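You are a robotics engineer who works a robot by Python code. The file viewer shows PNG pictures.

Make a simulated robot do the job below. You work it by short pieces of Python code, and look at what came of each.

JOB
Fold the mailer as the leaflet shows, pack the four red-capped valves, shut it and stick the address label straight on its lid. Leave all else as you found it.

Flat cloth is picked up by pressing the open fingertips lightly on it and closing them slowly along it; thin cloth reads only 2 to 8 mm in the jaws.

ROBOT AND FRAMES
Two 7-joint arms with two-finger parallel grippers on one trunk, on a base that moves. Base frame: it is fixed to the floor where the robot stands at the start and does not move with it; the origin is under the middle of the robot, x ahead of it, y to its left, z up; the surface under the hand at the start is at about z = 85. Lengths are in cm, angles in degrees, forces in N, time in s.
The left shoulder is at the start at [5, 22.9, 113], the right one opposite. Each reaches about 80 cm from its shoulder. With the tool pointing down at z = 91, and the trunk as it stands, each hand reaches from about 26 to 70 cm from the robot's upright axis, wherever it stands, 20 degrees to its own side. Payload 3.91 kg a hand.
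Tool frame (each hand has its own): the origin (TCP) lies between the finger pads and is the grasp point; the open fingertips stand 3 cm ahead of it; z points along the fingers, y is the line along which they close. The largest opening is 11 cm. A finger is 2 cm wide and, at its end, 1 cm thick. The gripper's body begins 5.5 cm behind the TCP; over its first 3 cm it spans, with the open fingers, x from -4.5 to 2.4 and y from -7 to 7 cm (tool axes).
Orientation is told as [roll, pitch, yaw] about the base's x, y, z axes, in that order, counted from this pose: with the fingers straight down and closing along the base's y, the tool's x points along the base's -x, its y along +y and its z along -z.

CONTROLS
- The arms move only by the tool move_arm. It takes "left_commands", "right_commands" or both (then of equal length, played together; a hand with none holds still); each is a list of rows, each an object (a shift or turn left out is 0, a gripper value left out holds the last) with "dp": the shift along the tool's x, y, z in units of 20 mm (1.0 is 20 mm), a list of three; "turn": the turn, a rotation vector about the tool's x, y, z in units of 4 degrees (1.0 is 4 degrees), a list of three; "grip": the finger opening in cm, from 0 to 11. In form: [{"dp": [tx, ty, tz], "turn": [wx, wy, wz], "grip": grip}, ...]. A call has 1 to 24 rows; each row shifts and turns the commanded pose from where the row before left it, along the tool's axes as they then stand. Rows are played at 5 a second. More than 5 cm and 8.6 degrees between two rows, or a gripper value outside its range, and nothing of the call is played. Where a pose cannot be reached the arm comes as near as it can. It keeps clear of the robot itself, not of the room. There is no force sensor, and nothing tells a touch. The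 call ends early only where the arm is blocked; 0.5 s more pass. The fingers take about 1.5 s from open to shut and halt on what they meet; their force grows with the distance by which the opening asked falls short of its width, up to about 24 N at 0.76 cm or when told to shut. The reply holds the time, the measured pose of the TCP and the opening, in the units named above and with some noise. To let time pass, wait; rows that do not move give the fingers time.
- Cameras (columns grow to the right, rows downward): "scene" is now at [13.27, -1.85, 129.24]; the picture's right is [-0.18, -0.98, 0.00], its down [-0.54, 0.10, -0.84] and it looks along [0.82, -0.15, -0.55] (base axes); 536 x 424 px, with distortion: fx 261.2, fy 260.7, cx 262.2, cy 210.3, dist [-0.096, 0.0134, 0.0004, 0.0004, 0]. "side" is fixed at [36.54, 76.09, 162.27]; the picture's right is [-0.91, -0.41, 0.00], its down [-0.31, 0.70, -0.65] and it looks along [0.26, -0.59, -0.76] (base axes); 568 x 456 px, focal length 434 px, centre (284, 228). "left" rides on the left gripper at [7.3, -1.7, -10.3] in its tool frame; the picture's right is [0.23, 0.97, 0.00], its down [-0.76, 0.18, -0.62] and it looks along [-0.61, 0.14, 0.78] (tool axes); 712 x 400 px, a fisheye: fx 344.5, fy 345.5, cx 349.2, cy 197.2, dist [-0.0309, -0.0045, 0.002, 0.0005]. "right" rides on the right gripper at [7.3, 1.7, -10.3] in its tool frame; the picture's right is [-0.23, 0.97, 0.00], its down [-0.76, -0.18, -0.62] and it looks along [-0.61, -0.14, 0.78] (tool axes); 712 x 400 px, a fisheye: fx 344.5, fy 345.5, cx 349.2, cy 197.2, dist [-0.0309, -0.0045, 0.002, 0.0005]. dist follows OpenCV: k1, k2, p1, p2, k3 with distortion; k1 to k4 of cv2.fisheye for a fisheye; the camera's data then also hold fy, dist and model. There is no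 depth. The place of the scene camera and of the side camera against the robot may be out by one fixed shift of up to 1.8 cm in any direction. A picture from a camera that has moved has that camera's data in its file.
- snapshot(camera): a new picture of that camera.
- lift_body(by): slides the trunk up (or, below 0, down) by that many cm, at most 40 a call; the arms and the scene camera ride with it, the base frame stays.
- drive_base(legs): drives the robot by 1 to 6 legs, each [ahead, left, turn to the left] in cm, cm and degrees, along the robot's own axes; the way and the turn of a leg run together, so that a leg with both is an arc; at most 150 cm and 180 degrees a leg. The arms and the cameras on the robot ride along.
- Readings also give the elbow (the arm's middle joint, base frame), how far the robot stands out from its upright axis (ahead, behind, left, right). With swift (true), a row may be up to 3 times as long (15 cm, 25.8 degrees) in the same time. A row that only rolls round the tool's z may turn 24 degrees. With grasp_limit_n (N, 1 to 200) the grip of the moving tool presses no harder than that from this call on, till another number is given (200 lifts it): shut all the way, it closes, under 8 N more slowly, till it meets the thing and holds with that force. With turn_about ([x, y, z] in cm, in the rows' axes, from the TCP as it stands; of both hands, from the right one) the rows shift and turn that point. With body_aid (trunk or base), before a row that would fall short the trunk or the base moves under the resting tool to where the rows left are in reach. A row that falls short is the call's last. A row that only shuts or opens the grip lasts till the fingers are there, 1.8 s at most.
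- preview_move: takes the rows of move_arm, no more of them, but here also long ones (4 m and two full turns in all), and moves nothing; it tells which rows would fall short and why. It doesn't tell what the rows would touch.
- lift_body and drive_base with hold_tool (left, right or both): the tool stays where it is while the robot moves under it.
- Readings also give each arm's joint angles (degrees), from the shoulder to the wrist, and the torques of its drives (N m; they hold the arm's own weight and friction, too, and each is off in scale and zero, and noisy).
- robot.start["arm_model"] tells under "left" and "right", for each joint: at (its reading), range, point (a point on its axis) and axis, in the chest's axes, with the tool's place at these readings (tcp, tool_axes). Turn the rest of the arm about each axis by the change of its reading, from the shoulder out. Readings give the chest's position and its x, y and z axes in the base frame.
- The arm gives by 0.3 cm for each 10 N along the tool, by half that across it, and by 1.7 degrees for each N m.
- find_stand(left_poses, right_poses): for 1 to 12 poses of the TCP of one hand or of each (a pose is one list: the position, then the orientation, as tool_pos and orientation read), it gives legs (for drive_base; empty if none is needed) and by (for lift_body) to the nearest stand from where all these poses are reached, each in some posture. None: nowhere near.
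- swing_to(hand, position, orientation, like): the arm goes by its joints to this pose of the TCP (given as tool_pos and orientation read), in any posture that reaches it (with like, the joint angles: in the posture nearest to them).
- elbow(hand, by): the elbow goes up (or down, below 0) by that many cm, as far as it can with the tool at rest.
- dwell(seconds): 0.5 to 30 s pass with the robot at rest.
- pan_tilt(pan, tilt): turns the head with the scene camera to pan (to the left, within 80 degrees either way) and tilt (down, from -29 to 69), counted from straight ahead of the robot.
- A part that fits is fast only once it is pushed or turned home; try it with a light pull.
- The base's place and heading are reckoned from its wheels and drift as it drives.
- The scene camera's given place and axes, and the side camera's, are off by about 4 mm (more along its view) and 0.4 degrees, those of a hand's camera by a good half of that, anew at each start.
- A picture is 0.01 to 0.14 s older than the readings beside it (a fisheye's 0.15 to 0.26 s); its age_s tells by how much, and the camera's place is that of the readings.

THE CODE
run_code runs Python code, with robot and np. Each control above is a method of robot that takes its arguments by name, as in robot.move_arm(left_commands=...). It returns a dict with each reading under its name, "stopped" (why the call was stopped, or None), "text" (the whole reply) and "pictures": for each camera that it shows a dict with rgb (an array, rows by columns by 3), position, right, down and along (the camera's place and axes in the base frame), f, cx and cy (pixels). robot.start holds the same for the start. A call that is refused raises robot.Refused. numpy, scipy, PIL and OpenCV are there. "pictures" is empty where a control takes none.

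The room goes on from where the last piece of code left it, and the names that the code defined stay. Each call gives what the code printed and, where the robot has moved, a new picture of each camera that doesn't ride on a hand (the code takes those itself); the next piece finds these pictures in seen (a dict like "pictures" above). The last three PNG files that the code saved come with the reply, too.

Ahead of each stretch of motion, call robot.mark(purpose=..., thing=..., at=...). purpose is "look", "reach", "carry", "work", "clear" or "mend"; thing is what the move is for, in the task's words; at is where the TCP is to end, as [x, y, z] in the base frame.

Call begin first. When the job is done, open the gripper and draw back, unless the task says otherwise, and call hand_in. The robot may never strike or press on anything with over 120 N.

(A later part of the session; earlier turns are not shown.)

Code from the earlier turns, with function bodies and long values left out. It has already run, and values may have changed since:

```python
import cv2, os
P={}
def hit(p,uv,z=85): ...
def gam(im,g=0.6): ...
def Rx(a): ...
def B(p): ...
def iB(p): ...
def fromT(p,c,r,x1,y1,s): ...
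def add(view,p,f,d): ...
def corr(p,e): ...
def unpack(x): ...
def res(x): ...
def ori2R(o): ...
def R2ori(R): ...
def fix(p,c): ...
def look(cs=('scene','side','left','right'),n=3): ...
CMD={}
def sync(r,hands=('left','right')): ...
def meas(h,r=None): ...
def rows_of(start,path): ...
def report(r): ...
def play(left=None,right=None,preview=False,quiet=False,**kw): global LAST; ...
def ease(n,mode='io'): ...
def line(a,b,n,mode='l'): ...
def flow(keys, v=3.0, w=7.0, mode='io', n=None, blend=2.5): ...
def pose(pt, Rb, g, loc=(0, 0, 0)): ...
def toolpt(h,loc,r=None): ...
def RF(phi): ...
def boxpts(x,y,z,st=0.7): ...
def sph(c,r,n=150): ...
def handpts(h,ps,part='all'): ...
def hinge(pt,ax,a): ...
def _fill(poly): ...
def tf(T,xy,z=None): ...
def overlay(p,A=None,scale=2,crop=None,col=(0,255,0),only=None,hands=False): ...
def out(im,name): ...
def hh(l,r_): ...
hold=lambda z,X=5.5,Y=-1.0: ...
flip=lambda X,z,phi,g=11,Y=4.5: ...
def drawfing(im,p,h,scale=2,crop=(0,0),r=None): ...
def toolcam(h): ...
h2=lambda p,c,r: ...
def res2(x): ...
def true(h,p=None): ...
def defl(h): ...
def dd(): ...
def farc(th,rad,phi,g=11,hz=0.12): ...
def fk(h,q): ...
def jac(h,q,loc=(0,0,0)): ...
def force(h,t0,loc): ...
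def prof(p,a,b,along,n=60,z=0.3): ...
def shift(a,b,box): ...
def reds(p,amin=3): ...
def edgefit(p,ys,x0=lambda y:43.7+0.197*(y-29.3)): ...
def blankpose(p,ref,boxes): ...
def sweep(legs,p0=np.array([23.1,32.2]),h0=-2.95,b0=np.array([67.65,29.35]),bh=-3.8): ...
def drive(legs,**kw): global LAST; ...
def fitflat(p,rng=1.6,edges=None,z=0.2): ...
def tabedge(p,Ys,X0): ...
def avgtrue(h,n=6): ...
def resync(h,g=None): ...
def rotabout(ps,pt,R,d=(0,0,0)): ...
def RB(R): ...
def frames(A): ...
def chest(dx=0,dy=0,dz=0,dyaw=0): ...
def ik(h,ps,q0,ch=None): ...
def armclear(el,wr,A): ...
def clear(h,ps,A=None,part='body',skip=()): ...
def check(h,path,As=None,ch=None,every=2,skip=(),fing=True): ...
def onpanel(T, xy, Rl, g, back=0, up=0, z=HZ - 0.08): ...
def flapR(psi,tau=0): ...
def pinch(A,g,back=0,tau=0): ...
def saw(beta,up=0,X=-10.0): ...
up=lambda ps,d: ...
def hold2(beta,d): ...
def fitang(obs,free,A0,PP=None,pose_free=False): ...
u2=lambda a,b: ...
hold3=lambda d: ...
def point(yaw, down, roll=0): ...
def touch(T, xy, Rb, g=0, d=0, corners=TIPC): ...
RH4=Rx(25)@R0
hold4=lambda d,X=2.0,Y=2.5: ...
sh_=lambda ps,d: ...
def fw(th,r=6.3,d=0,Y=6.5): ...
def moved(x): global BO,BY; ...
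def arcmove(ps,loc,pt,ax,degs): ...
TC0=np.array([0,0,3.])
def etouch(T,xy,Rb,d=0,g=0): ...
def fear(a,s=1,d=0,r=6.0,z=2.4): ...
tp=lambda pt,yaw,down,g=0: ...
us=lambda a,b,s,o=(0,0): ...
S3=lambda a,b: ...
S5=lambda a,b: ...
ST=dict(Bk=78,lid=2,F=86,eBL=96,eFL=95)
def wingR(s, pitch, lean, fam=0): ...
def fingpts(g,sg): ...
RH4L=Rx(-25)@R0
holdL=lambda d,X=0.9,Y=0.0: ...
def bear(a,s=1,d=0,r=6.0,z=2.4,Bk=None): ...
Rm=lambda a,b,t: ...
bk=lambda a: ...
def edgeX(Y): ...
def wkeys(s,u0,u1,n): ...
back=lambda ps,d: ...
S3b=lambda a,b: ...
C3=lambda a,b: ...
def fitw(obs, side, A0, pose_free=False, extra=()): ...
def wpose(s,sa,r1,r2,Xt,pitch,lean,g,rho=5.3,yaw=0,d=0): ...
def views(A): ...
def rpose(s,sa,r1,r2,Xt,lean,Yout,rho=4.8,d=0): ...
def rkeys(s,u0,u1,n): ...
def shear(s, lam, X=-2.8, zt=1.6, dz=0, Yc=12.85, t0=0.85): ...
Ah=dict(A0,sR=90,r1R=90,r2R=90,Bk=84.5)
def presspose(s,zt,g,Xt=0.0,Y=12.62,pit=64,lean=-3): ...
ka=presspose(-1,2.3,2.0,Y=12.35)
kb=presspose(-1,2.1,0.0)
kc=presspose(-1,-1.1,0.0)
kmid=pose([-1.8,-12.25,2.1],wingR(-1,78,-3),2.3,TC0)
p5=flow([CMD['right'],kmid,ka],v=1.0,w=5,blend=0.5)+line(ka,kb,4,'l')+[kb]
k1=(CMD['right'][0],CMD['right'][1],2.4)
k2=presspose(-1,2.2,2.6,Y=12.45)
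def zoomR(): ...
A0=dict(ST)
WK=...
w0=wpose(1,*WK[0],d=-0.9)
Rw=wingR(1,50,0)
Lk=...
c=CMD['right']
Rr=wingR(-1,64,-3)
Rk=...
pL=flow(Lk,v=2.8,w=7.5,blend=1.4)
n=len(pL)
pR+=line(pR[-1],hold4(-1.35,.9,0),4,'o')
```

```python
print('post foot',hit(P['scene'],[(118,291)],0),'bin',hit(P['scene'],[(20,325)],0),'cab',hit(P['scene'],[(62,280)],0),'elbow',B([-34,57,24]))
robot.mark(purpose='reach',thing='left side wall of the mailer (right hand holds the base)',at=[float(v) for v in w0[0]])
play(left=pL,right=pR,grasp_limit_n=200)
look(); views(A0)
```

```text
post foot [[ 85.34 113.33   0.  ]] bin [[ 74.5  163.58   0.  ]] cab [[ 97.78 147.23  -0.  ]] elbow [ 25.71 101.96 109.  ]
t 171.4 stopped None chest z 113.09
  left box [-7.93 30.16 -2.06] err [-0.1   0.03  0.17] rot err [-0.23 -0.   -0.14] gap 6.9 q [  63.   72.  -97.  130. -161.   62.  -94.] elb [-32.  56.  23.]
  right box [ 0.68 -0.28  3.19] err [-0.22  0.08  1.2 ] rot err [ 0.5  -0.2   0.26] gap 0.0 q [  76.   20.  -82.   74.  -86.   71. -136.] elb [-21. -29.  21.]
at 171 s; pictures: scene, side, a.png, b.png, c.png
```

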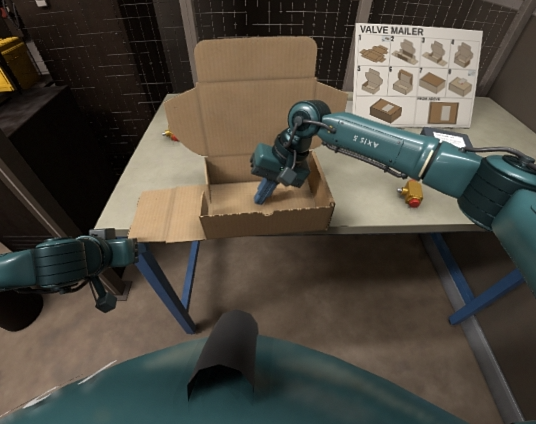

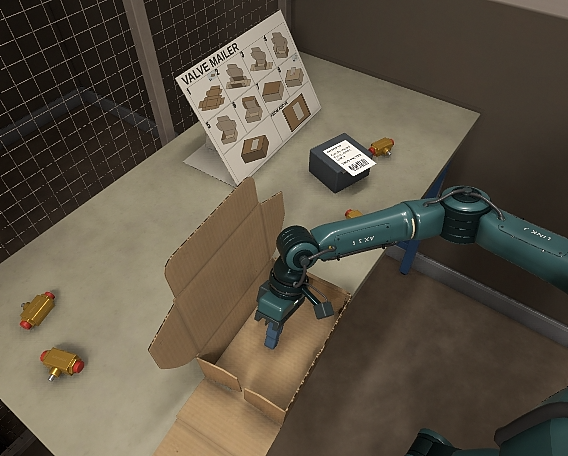

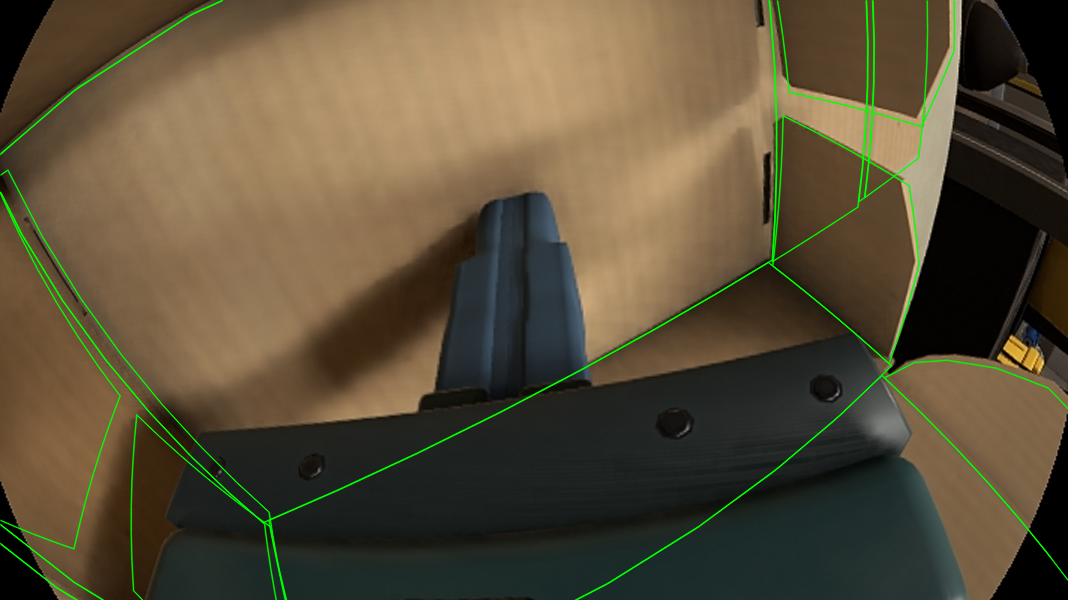

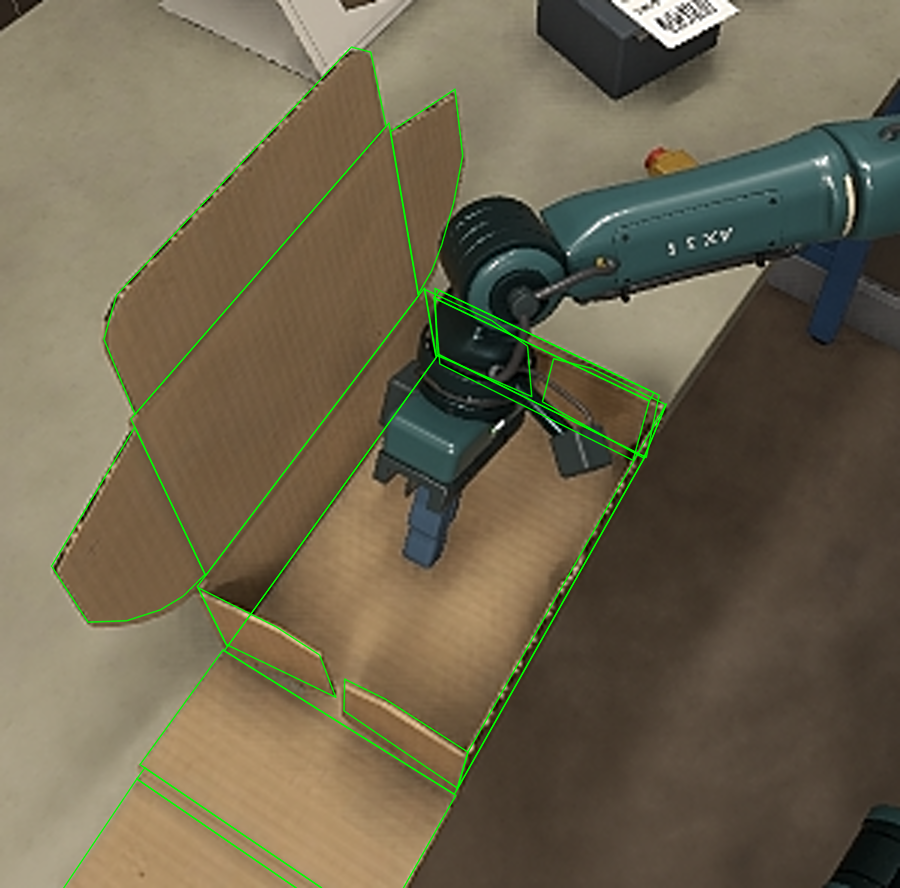

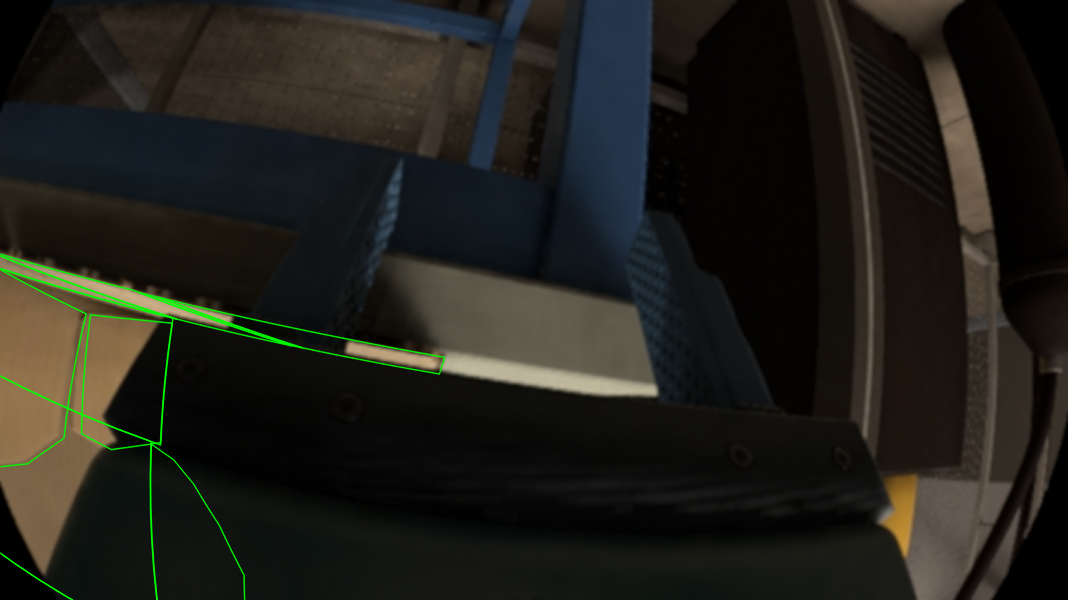

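```python
ks,As=wkeys(1,0,9,28)
check('left',ks,As,every=3)
print([float(hh(k,CMD['right'])) for k in wkeys(1,9,11,5)[0]],[clear('right',true('right'),A,'all',skip=('base','eBR','eFR','F','Bk','lid','dR','dL','sR','r1R','r2R')) for A in wkeys(1,9,11,5)[1]])
p2=flow([CMD['left']]+ks,v=1.6,w=5,blend=0.6)
print(len(p2))
r=play(left=p2,preview=True)
robot.mark(purpose='work',thing='left side wall of the mailer',at=[float(v) for v in p2[-1][0]])
play(left=p2)
look(); A1=As[-1]; views(A1); dd()
```

```text
0 [-7.8 30.1 -1.3] body r2L 4.6 tab 6.7 | fing r2L 0.3 tab 0.8 | arm 13.9 q [  64.   73.  -96.  131. -159.   63.  -95.] e0.0 el [-32.  56.  23.]
3 [-7.8 30.3  2.4] body r2L 3.7 tab 9.7 | fing r2L 0.4 tab 1.2 | arm 13.1 q [  69.   77.  -94.  134. -151.   62. -100.] e0.0 el [-34.  57.  25.]
6 [-7.6 29.2  6.3] body r2L 3.4 tab 12.5 | fing r2L 0.3 tab 4.0 | arm 13.1 q [  74.   78.  -90.  136. -140.   63. -104.] e0.0 el [-34.  57.  26.]
9 [-7.4 26.7 10.1] body r2L 3.8 tab 14.7 | fing r2L 0.3 tab 6.7 | arm 13.8 q [  80.   76.  -86.  136. -126.   64. -108.] e0.0 el [-33.  56.  27.]
12 [-6.9 23.3 12.6] body r2L 4.4 tab 16.1 | fing r2L 0.3 tab 8.6 | arm 14.5 q [  84.   70.  -82.  131. -111.   66. -112.] e0.0 el [-30.  55.  27.]
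15 [-6.5 20.4 13.9] body r2L 5.1 tab 16.9 | fing r2L 0.3 tab 9.5 | arm 15.3 q [  86.   65.  -81.  126. -101.   68. -113.] e0.0 el [-27.  53.  27.]
18 [-6.2 19.  14.3] body r2L 5.6 tab 17.1 | fing r2L 0.2 tab 9.8 | arm 15.9 q [  86.   61.  -80.  123.  -97.   70. -114.] e0.0 el [-26.  52.  27.]
21 [-4.7 17.  14.9] body r2L 6.0 tab 17.7 | fing r2L 0.2 tab 10.4 | arm 16.4 q [  88.   54.  -80.  115.  -91.   74. -117.] e0.0 el [-23.  50.  28.]
24 [-3.3 14.9 15.2] body r2L 6.8 tab 18.5 | fing r2L 0.3 tab 11.0 | arm 15.4 q [  90.   46.  -81.  106.  -88.   80. -117.] e0.0 el [-20.  46.  29.]
27 [-2.1 13.1 14.6] body r2L 7.6 tab 18.4 | fing r2L 0.2 tab 10.6 | arm 11.5 q [  91.   39.  -83.   97.  -85.   85. -117.] e0.0 el [-18.  43.  29.]
[6.1, 5.1, 4.2, 3.6, 3.4] ['r2L 4.6 tab -0.1', 'r2L 3.3 tab -0.1', 'r2L 2.2 tab -0.1', 'r2L 1.7 tab -0.1', 'r2L 2.6 tab -0.1']
24
every row is in reach
t 176.9 stopped None chest z 113.87
  left box [-2.03 13.3  14.87] err [0.04 0.18 0.32] rot err [ 0.02 -0.18 -0.22] gap 6.93 q [  89.   39.  -81.   98.  -86.   85. -117.] elb [-18.  43.  29.]
  right box [ 0.8  -0.27  3.18] err [-0.1   0.09  1.19] rot err [ 0.7  -0.4   0.16] gap 0.0 q [  75.   20.  -82.   74.  -86.   70. -136.] elb [-21. -29.  21.]
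left defl [-0.09  0.15  0.09] [-0.17  0.05 -0.18] tq [10.93, 0.6, 5.16, 0.22, -0.24, -0.39, -0.08]
right defl [0.09 0.16 1.07] [ 0.78 -0.54  0.14] tq [5.64, 0.64, -2.19, -0.35, -1.18, 0.45, -0.17]
at 177 s; pictures: scene, side, a.png, b.png, c.png
```

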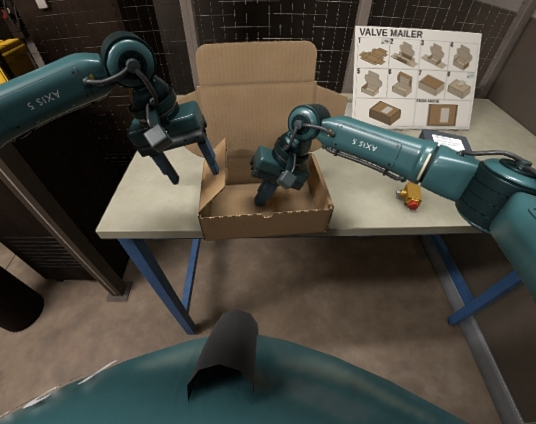

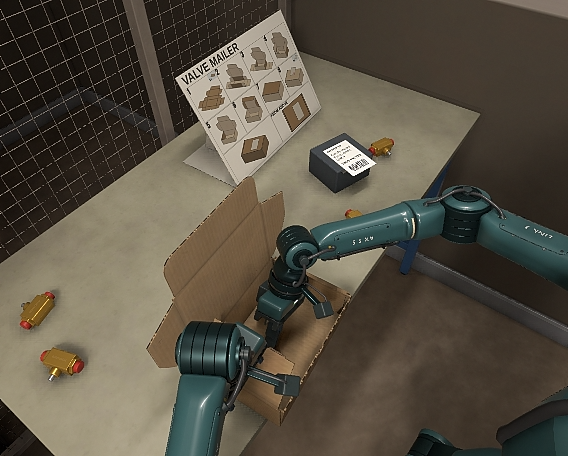

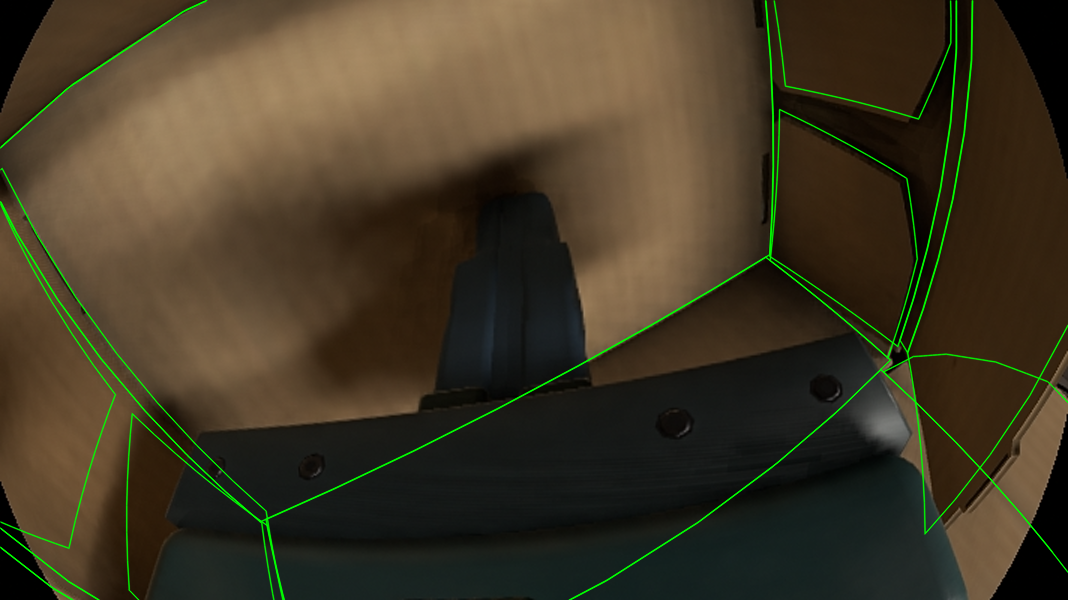

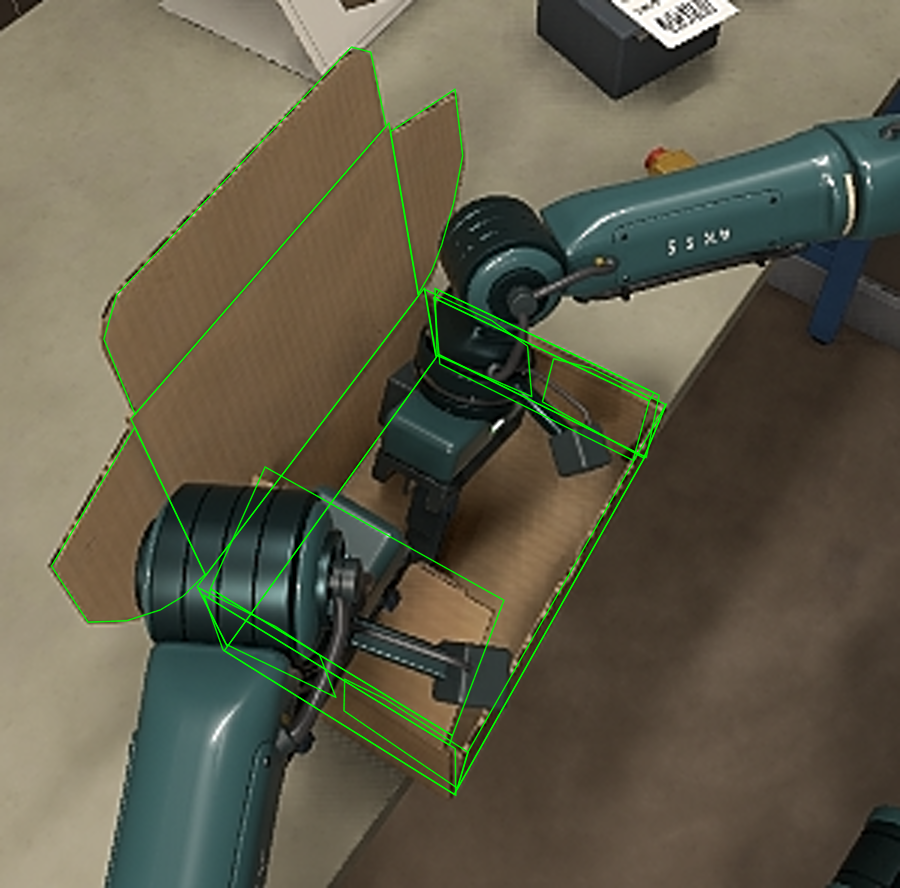

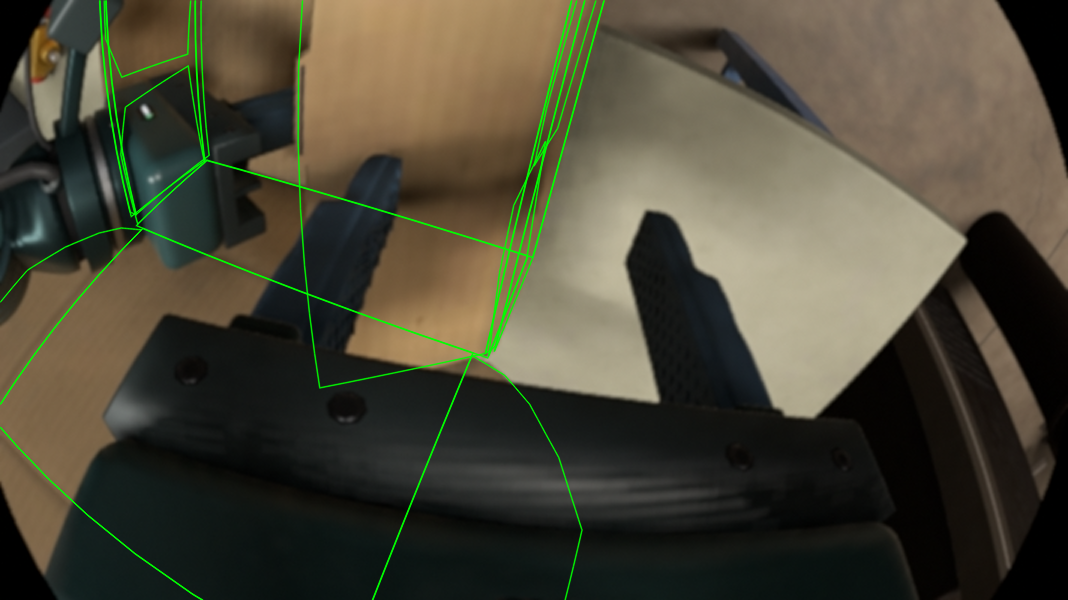

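```python
RK=np.array([(90.5,60,30,-1.6,11,14.0,4.8),(90,68,42,-1.6,9,13.4,4.8),(90,74,56,-1.6,6,13.1,4.9),(90,78,72,-1.6,3,12.95,5.0),(90,82,84,-1.6,1,12.9,5.0),(90,86,94,-1.6,0,12.85,5.0)],float)
k1,A1s=wkeys(1,9,11,7); k2,A2s=rkeys(1,0,1.5,4)
p3=flow([CMD['left']]+k1[1:-1]+k2,v=0.75,w=4,blend=0.4)
print(len(p3))
robot.mark(purpose='work',thing='left inner wall of the mailer',at=[float(v) for v in p3[-1][0]])
play(left=p3)
look(); A1=A2s[-1]; views(A1); dd(); print(CMD['left'][2])
```

```text
12
t 179.9 stopped None chest z 113.87
  left box [-1.76 10.85  8.83] err [-0.16  0.03  0.21] rot err [-0.1  -0.1   0.26] gap 5.7 q [  86.   31.  -86.   92.  -91.   85. -115.] elb [-16.  40.  27.]
  right box [ 0.81 -0.27  3.18] err [-0.09  0.09  1.19] rot err [ 0.7  -0.4   0.16] gap 0.0 q [  75.   20.  -82.   74.  -86.   70. -136.] elb [-21. -29.  21.]
left defl [-0.23 -0.02  0.1 ] [-0.1  -0.03  0.41] tq [11.91, 0.5, 3.74, 0.66, 0.03, 0.25, -0.11]
right defl [0.1  0.15 1.07] [ 0.81 -0.54  0.15] tq [5.58, 0.34, -2.31, -0.62, -1.25, 0.54, -0.17]
5.681018606018608
at 180 s; pictures: scene, side, a.png, b.png, c.png
```

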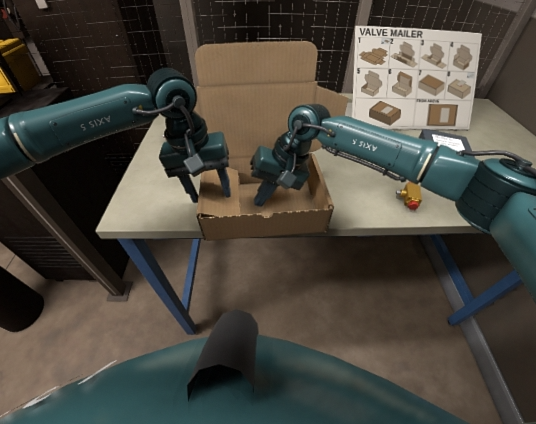

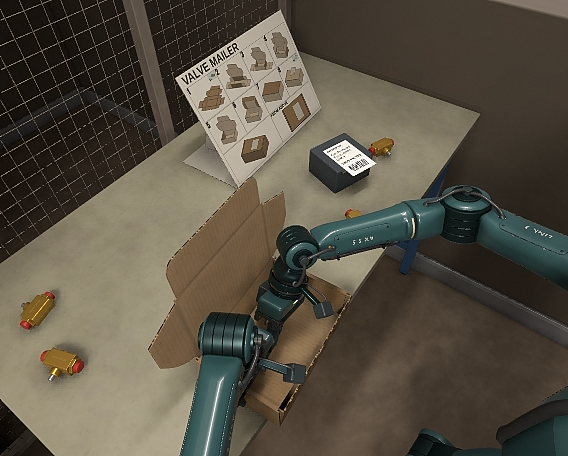

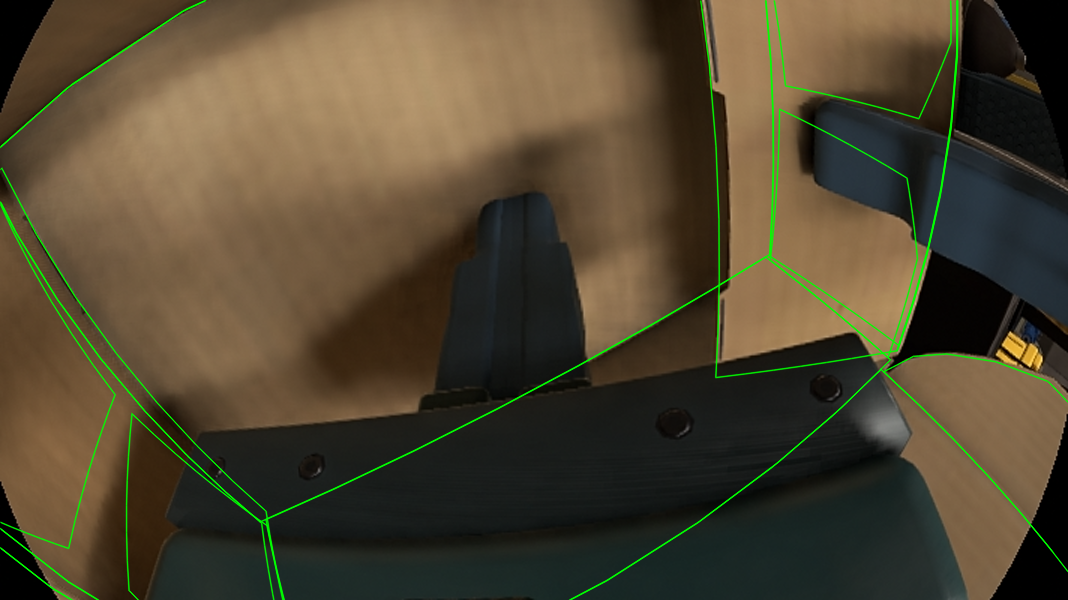

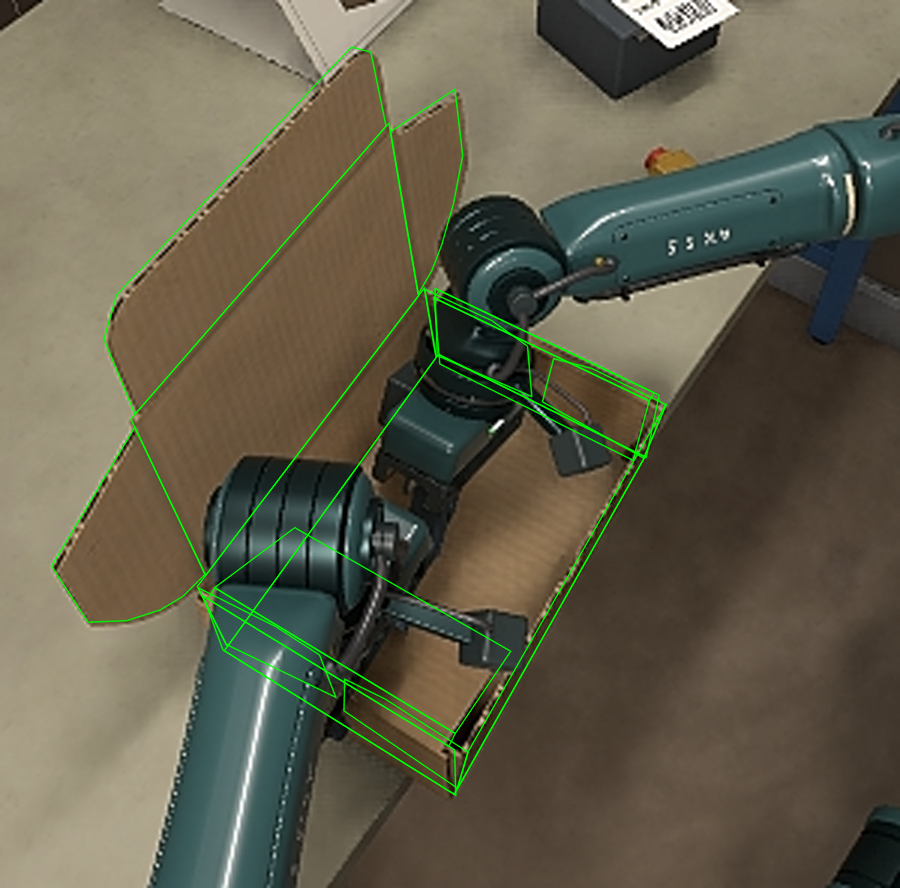

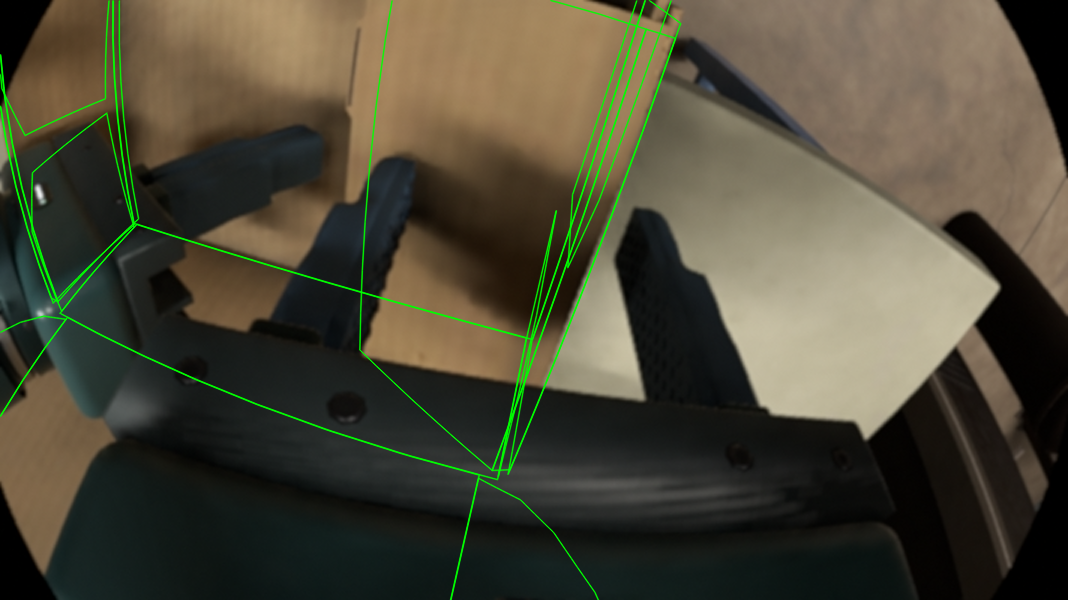

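```python
RK=np.array([(90,80,40,-1.6,7,13.1,5.0),(90,86,52,-1.6,4,12.8,5.2),(90,88,64,-1.6,2,12.7,5.4),(90,86,78,-1.6,0,12.65,5.5),(90,86,90,-1.6,-1.5,12.55,5.6)],float)
k2,A2s=rkeys(1,0,4,9)
for k in k2: print(iB(k[0]).round(2),round(k[2],2),hh(k,CMD['right']))
kf=pose([-1.6,12.3,2.2],wingR(1,90,-3),0.0,TC0); print(iB(kf[0]))
p3=flow([CMD['left']]+k2[1:],v=0.5,w=4,blend=0.2,mode='i',n=13)+line(k2[-1],kf,4,'l')
robot.mark(purpose='work',thing='left inner wall of the mailer (tabs into slots)',at=[float(v) for v in kf[0]])
play(left=p3)
look(); dd()
def zoomL():
    out(gam(cv2.resize(P['right']['rgb'][0:280,440:700],None,fx=3.5,fy=3.5,interpolation=cv2.INTER_CUBIC),.6),'a.png')
    out(gam(cv2.resize(P['left']['rgb'][0:300,200:560],None,fx=3,fy=3,interpolation=cv2.INTER_CUBIC),.6),'b.png')
    out(gam(cv2.resize(P['scene']['rgb'][140:250,180:350],None,fx=6,fy=6,interpolation=cv2.INTER_CUBIC),.6),'c.png')
zoomL()
```

```text
[-1.6  10.65  8.46] 5.68 3.5
[-1.6  10.66  7.81] 5.18 3.9
[-1.6  10.74  7.19] 4.56 3.7
[-1.6  10.87  6.73] 4.08 3.5
[-1.6  11.04  6.32] 3.53 3.3
[-1.6  11.22  6.07] 3.02 3.3
[-1.6  11.41  5.85] 2.48 3.2
[-1.6  11.62  5.67] 1.88 3.2
[-1.6  11.84  5.53] 1.26 3.3
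[-1.6  12.14  5.2 ]
t 183.3 stopped None chest z 113.98
  left box [-1.62 11.53  6.3 ] err [-0.02 -0.61  1.1 ] rot err [-3.   -0.19 -0.35] gap 2.31 q [  85.   28.  -90.   89.  -94.   88. -114.] elb [-15.  38.  26.]
  right box [ 0.8  -0.28  3.19] err [-0.1   0.08  1.2 ] rot err [ 0.8  -0.7   0.06] gap 0.0 q [  75.   20.  -82.   74.  -86.   70. -136.] elb [-21. -29.  21.]
left defl [-0.24 -0.53  1.02] [-3.03 -0.09 -0.16] tq [5.92, 3.93, -2.57, -2.08, -1.78, 2.38, -0.25]
right defl [0.06 0.01 1.13] [ 0.93 -0.73  0.19] tq [5.28, 0.5, -2.11, -0.51, -1.05, 0.9, -0.13]
at 183 s; pictures: scene, side, a.png, b.png, c.png
```

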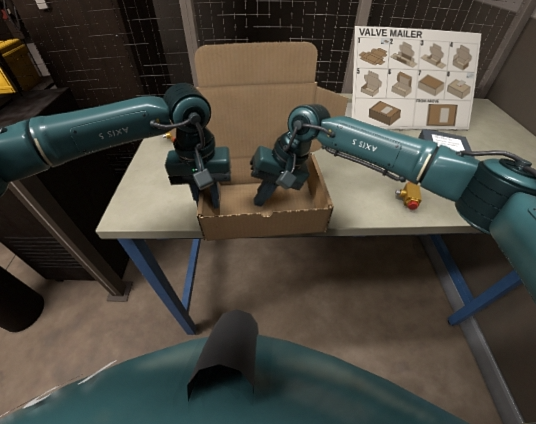

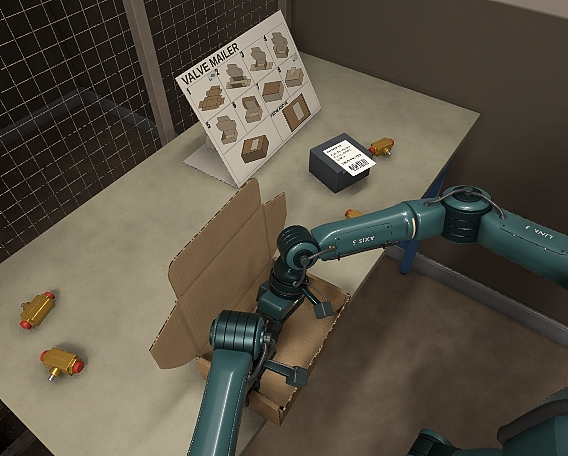

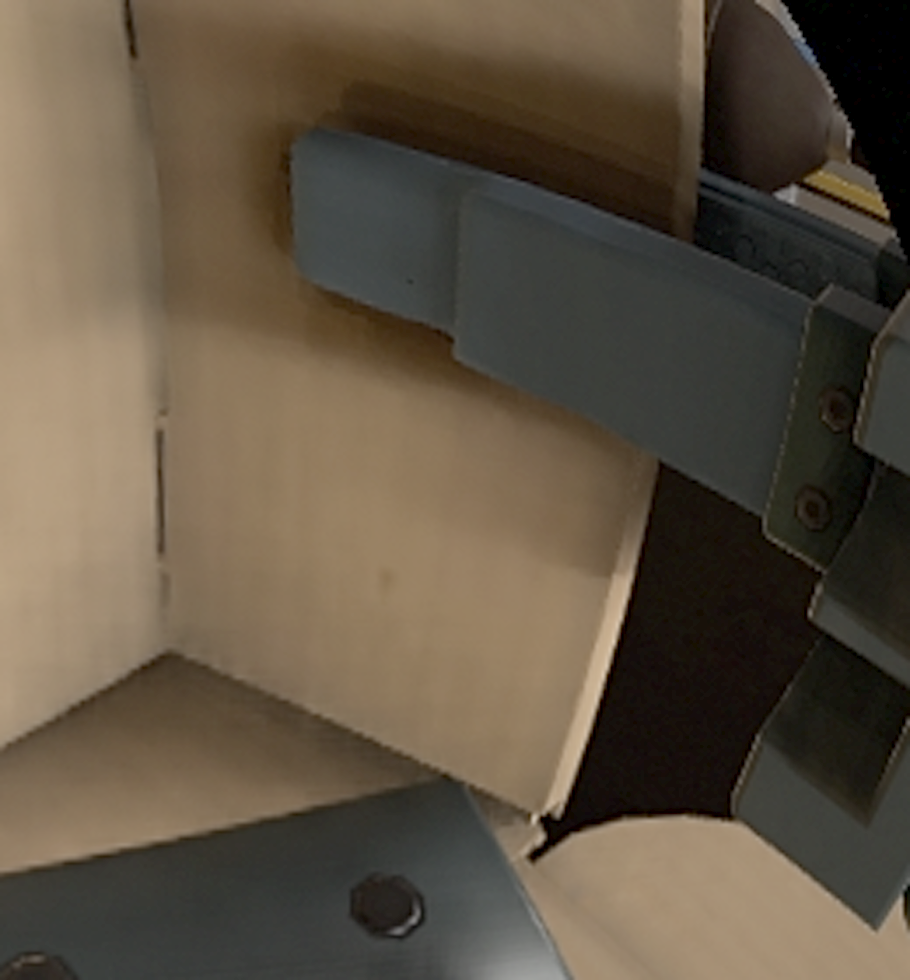

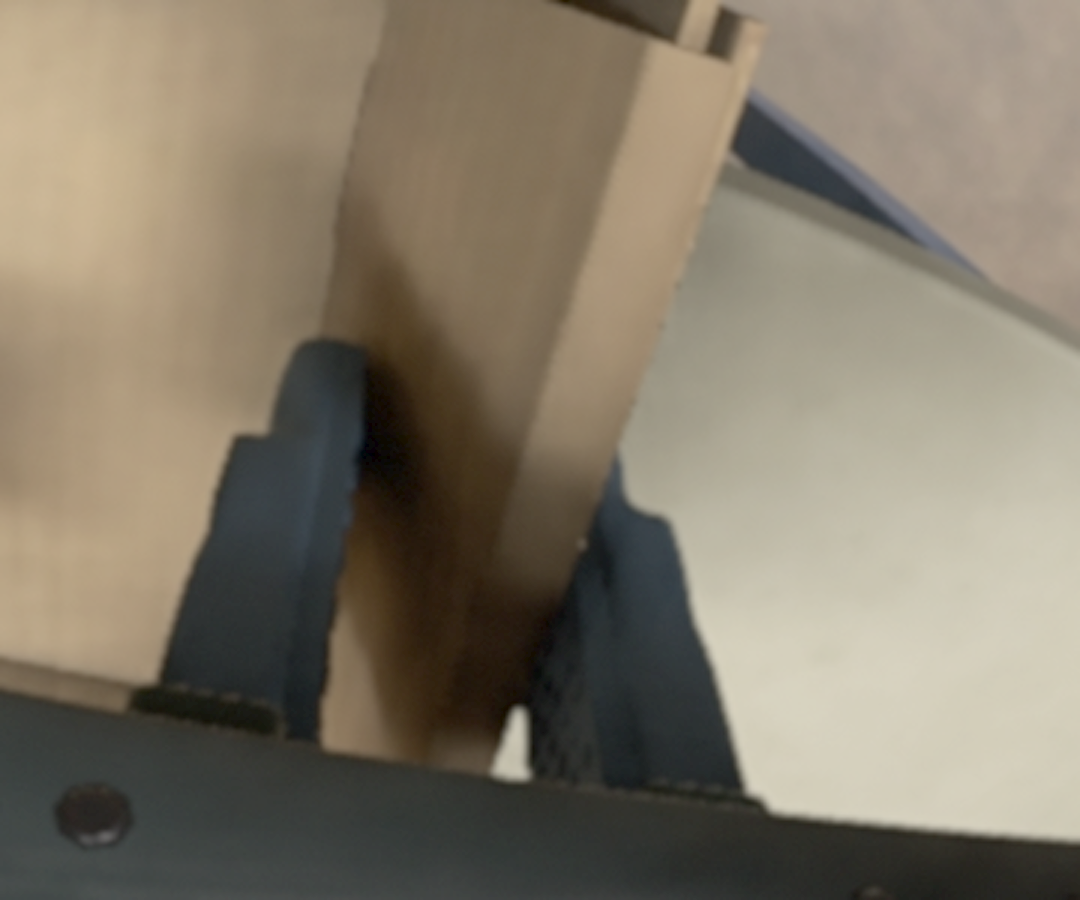

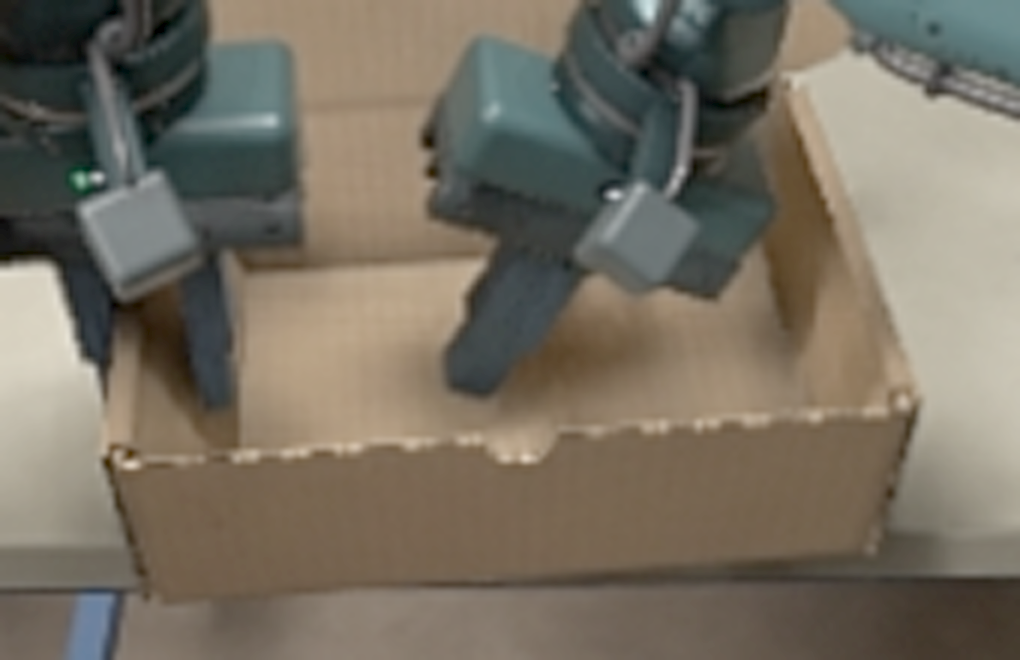

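```python
k1=pose([-1.7,12.1,6.55],wingR(1,90,4),0.0)
robot.mark(purpose='work',thing='left inner wall of the mailer (tabs into slots)',at=[float(v) for v in k1[0]])
play(left=line(CMD['left'],k1,6,'l'))
look(); dd(); zoomL()
```

```text
t 184.9 stopped None chest z 113.86
  left box [-1.72 12.15  6.51] err [-0.02  0.05 -0.04] rot err [-0.4  -0.4  -0.14] gap 1.48 q [  84.   32.  -88.   92.  -93.   85. -115.] elb [-16.  40.  26.]
  right box [ 0.82 -0.26  3.18] err [-0.08  0.1   1.19] rot err [ 0.7  -0.3   0.06] gap 0.0 q [  75.   20.  -82.   74.  -86.   70. -136.] elb [-21. -29.  21.]
left defl [ 0.14 -0.02 -0.25] [-0.37 -0.25  0.03] tq [12.6, 1.36, 6.45, 1.7, 0.62, 0.54, -0.09]
right defl [0.08 0.14 0.96] [ 0.76 -0.4   0.17] tq [5.68, 0.12, -2.19, -0.68, -1.36, 0.42, -0.21]
at 185 s; pictures: scene, side, a.png, b.png, c.png
```

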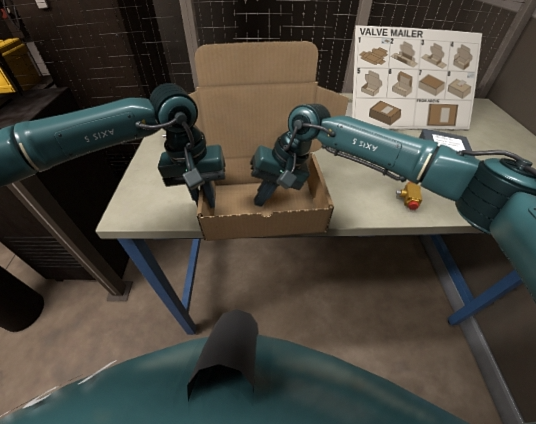

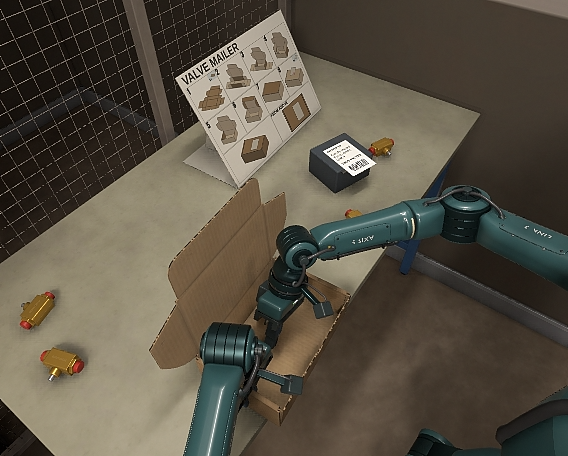

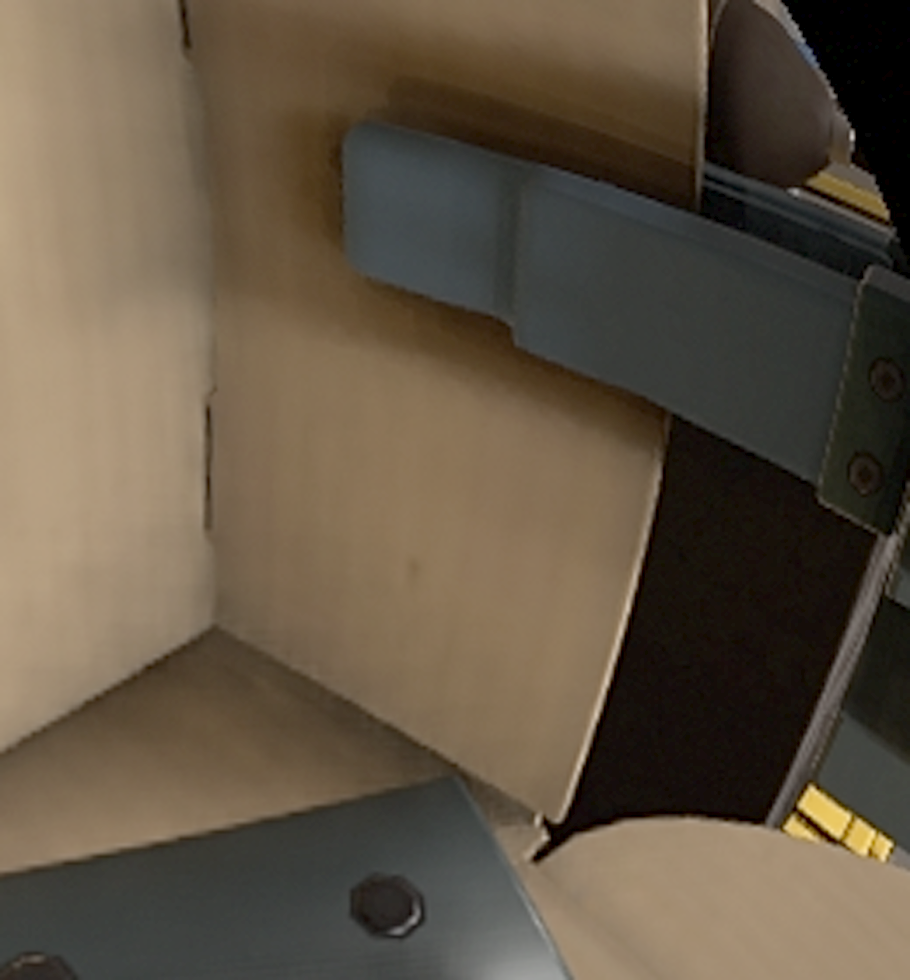

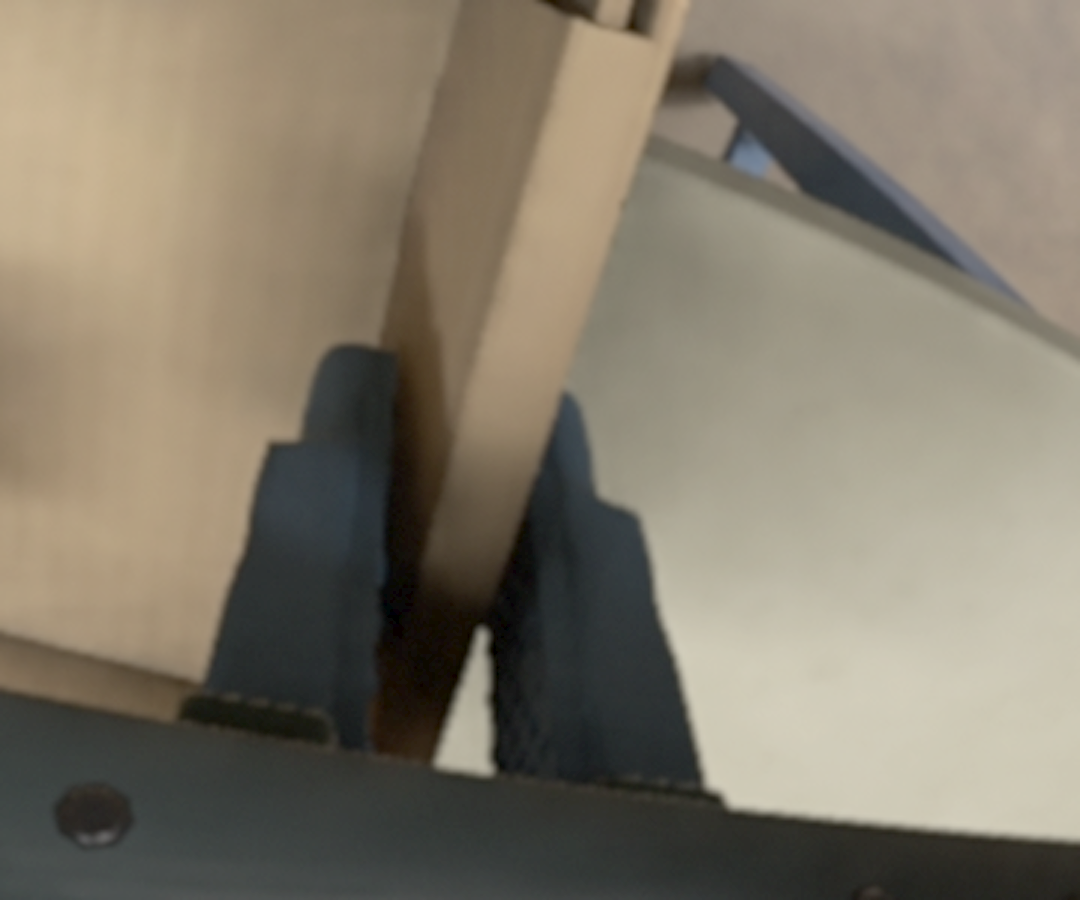

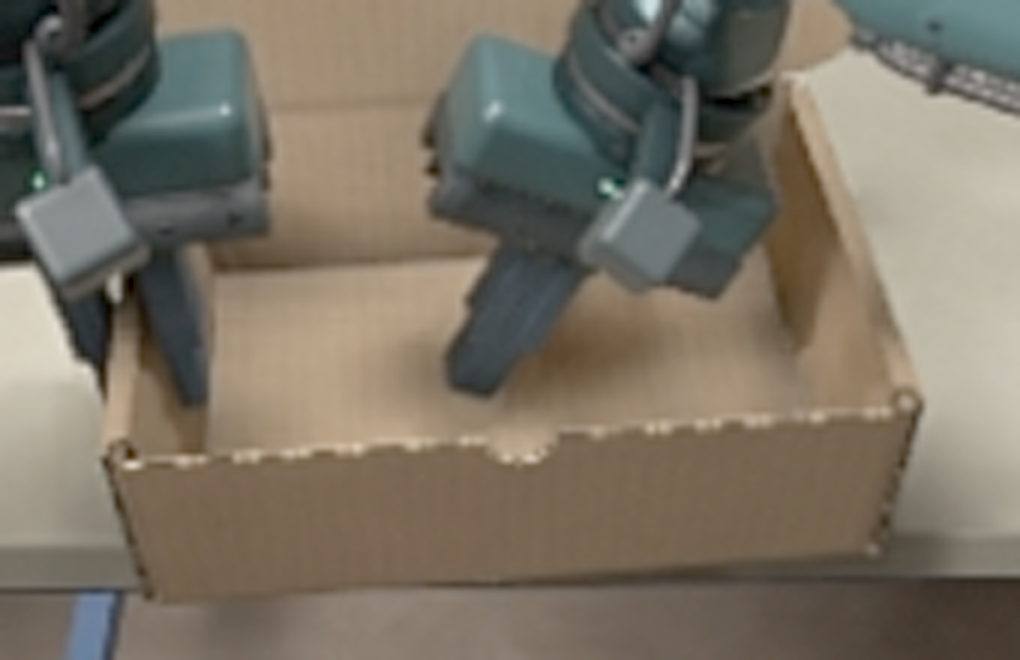

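```python
k1=pose([-1.7,12.3,6.45],wingR(1,90,-4),0.0)
robot.mark(purpose='work',thing='left inner wall of the mailer (tabs into slots)',at=[float(v) for v in k1[0]])
play(left=line(CMD['left'],k1,6,'l'))
look(); dd(); zoomL()
```

```text
t 186.4 stopped None chest z 113.87
  left box [-1.72 12.    6.58] err [-0.02 -0.3   0.13] rot err [-2.3  -0.3   0.05] gap 1.24 q [  86.   28.  -90.   90.  -94.   89. -113.] elb [-16.  38.  27.]
  right box [ 0.82 -0.26  3.17] err [-0.08  0.1   1.18] rot err [ 0.9  -0.3   0.16] gap 0.0 q [  75.   20.  -82.   74.  -86.   70. -136.] elb [-21. -29.  21.]
left defl [-0.01 -0.1   0.08] [-2.25 -0.22  0.03] tq [11.87, 1.57, 3.16, 0.38, -0.15, 2.0, -0.09]
right defl [0.09 0.14 0.95] [ 0.83 -0.44  0.19] tq [5.33, 0.84, -2.03, -0.62, -1.37, 0.54, -0.17]
at 186 s; pictures: scene, side, a.png, b.png, c.png
```

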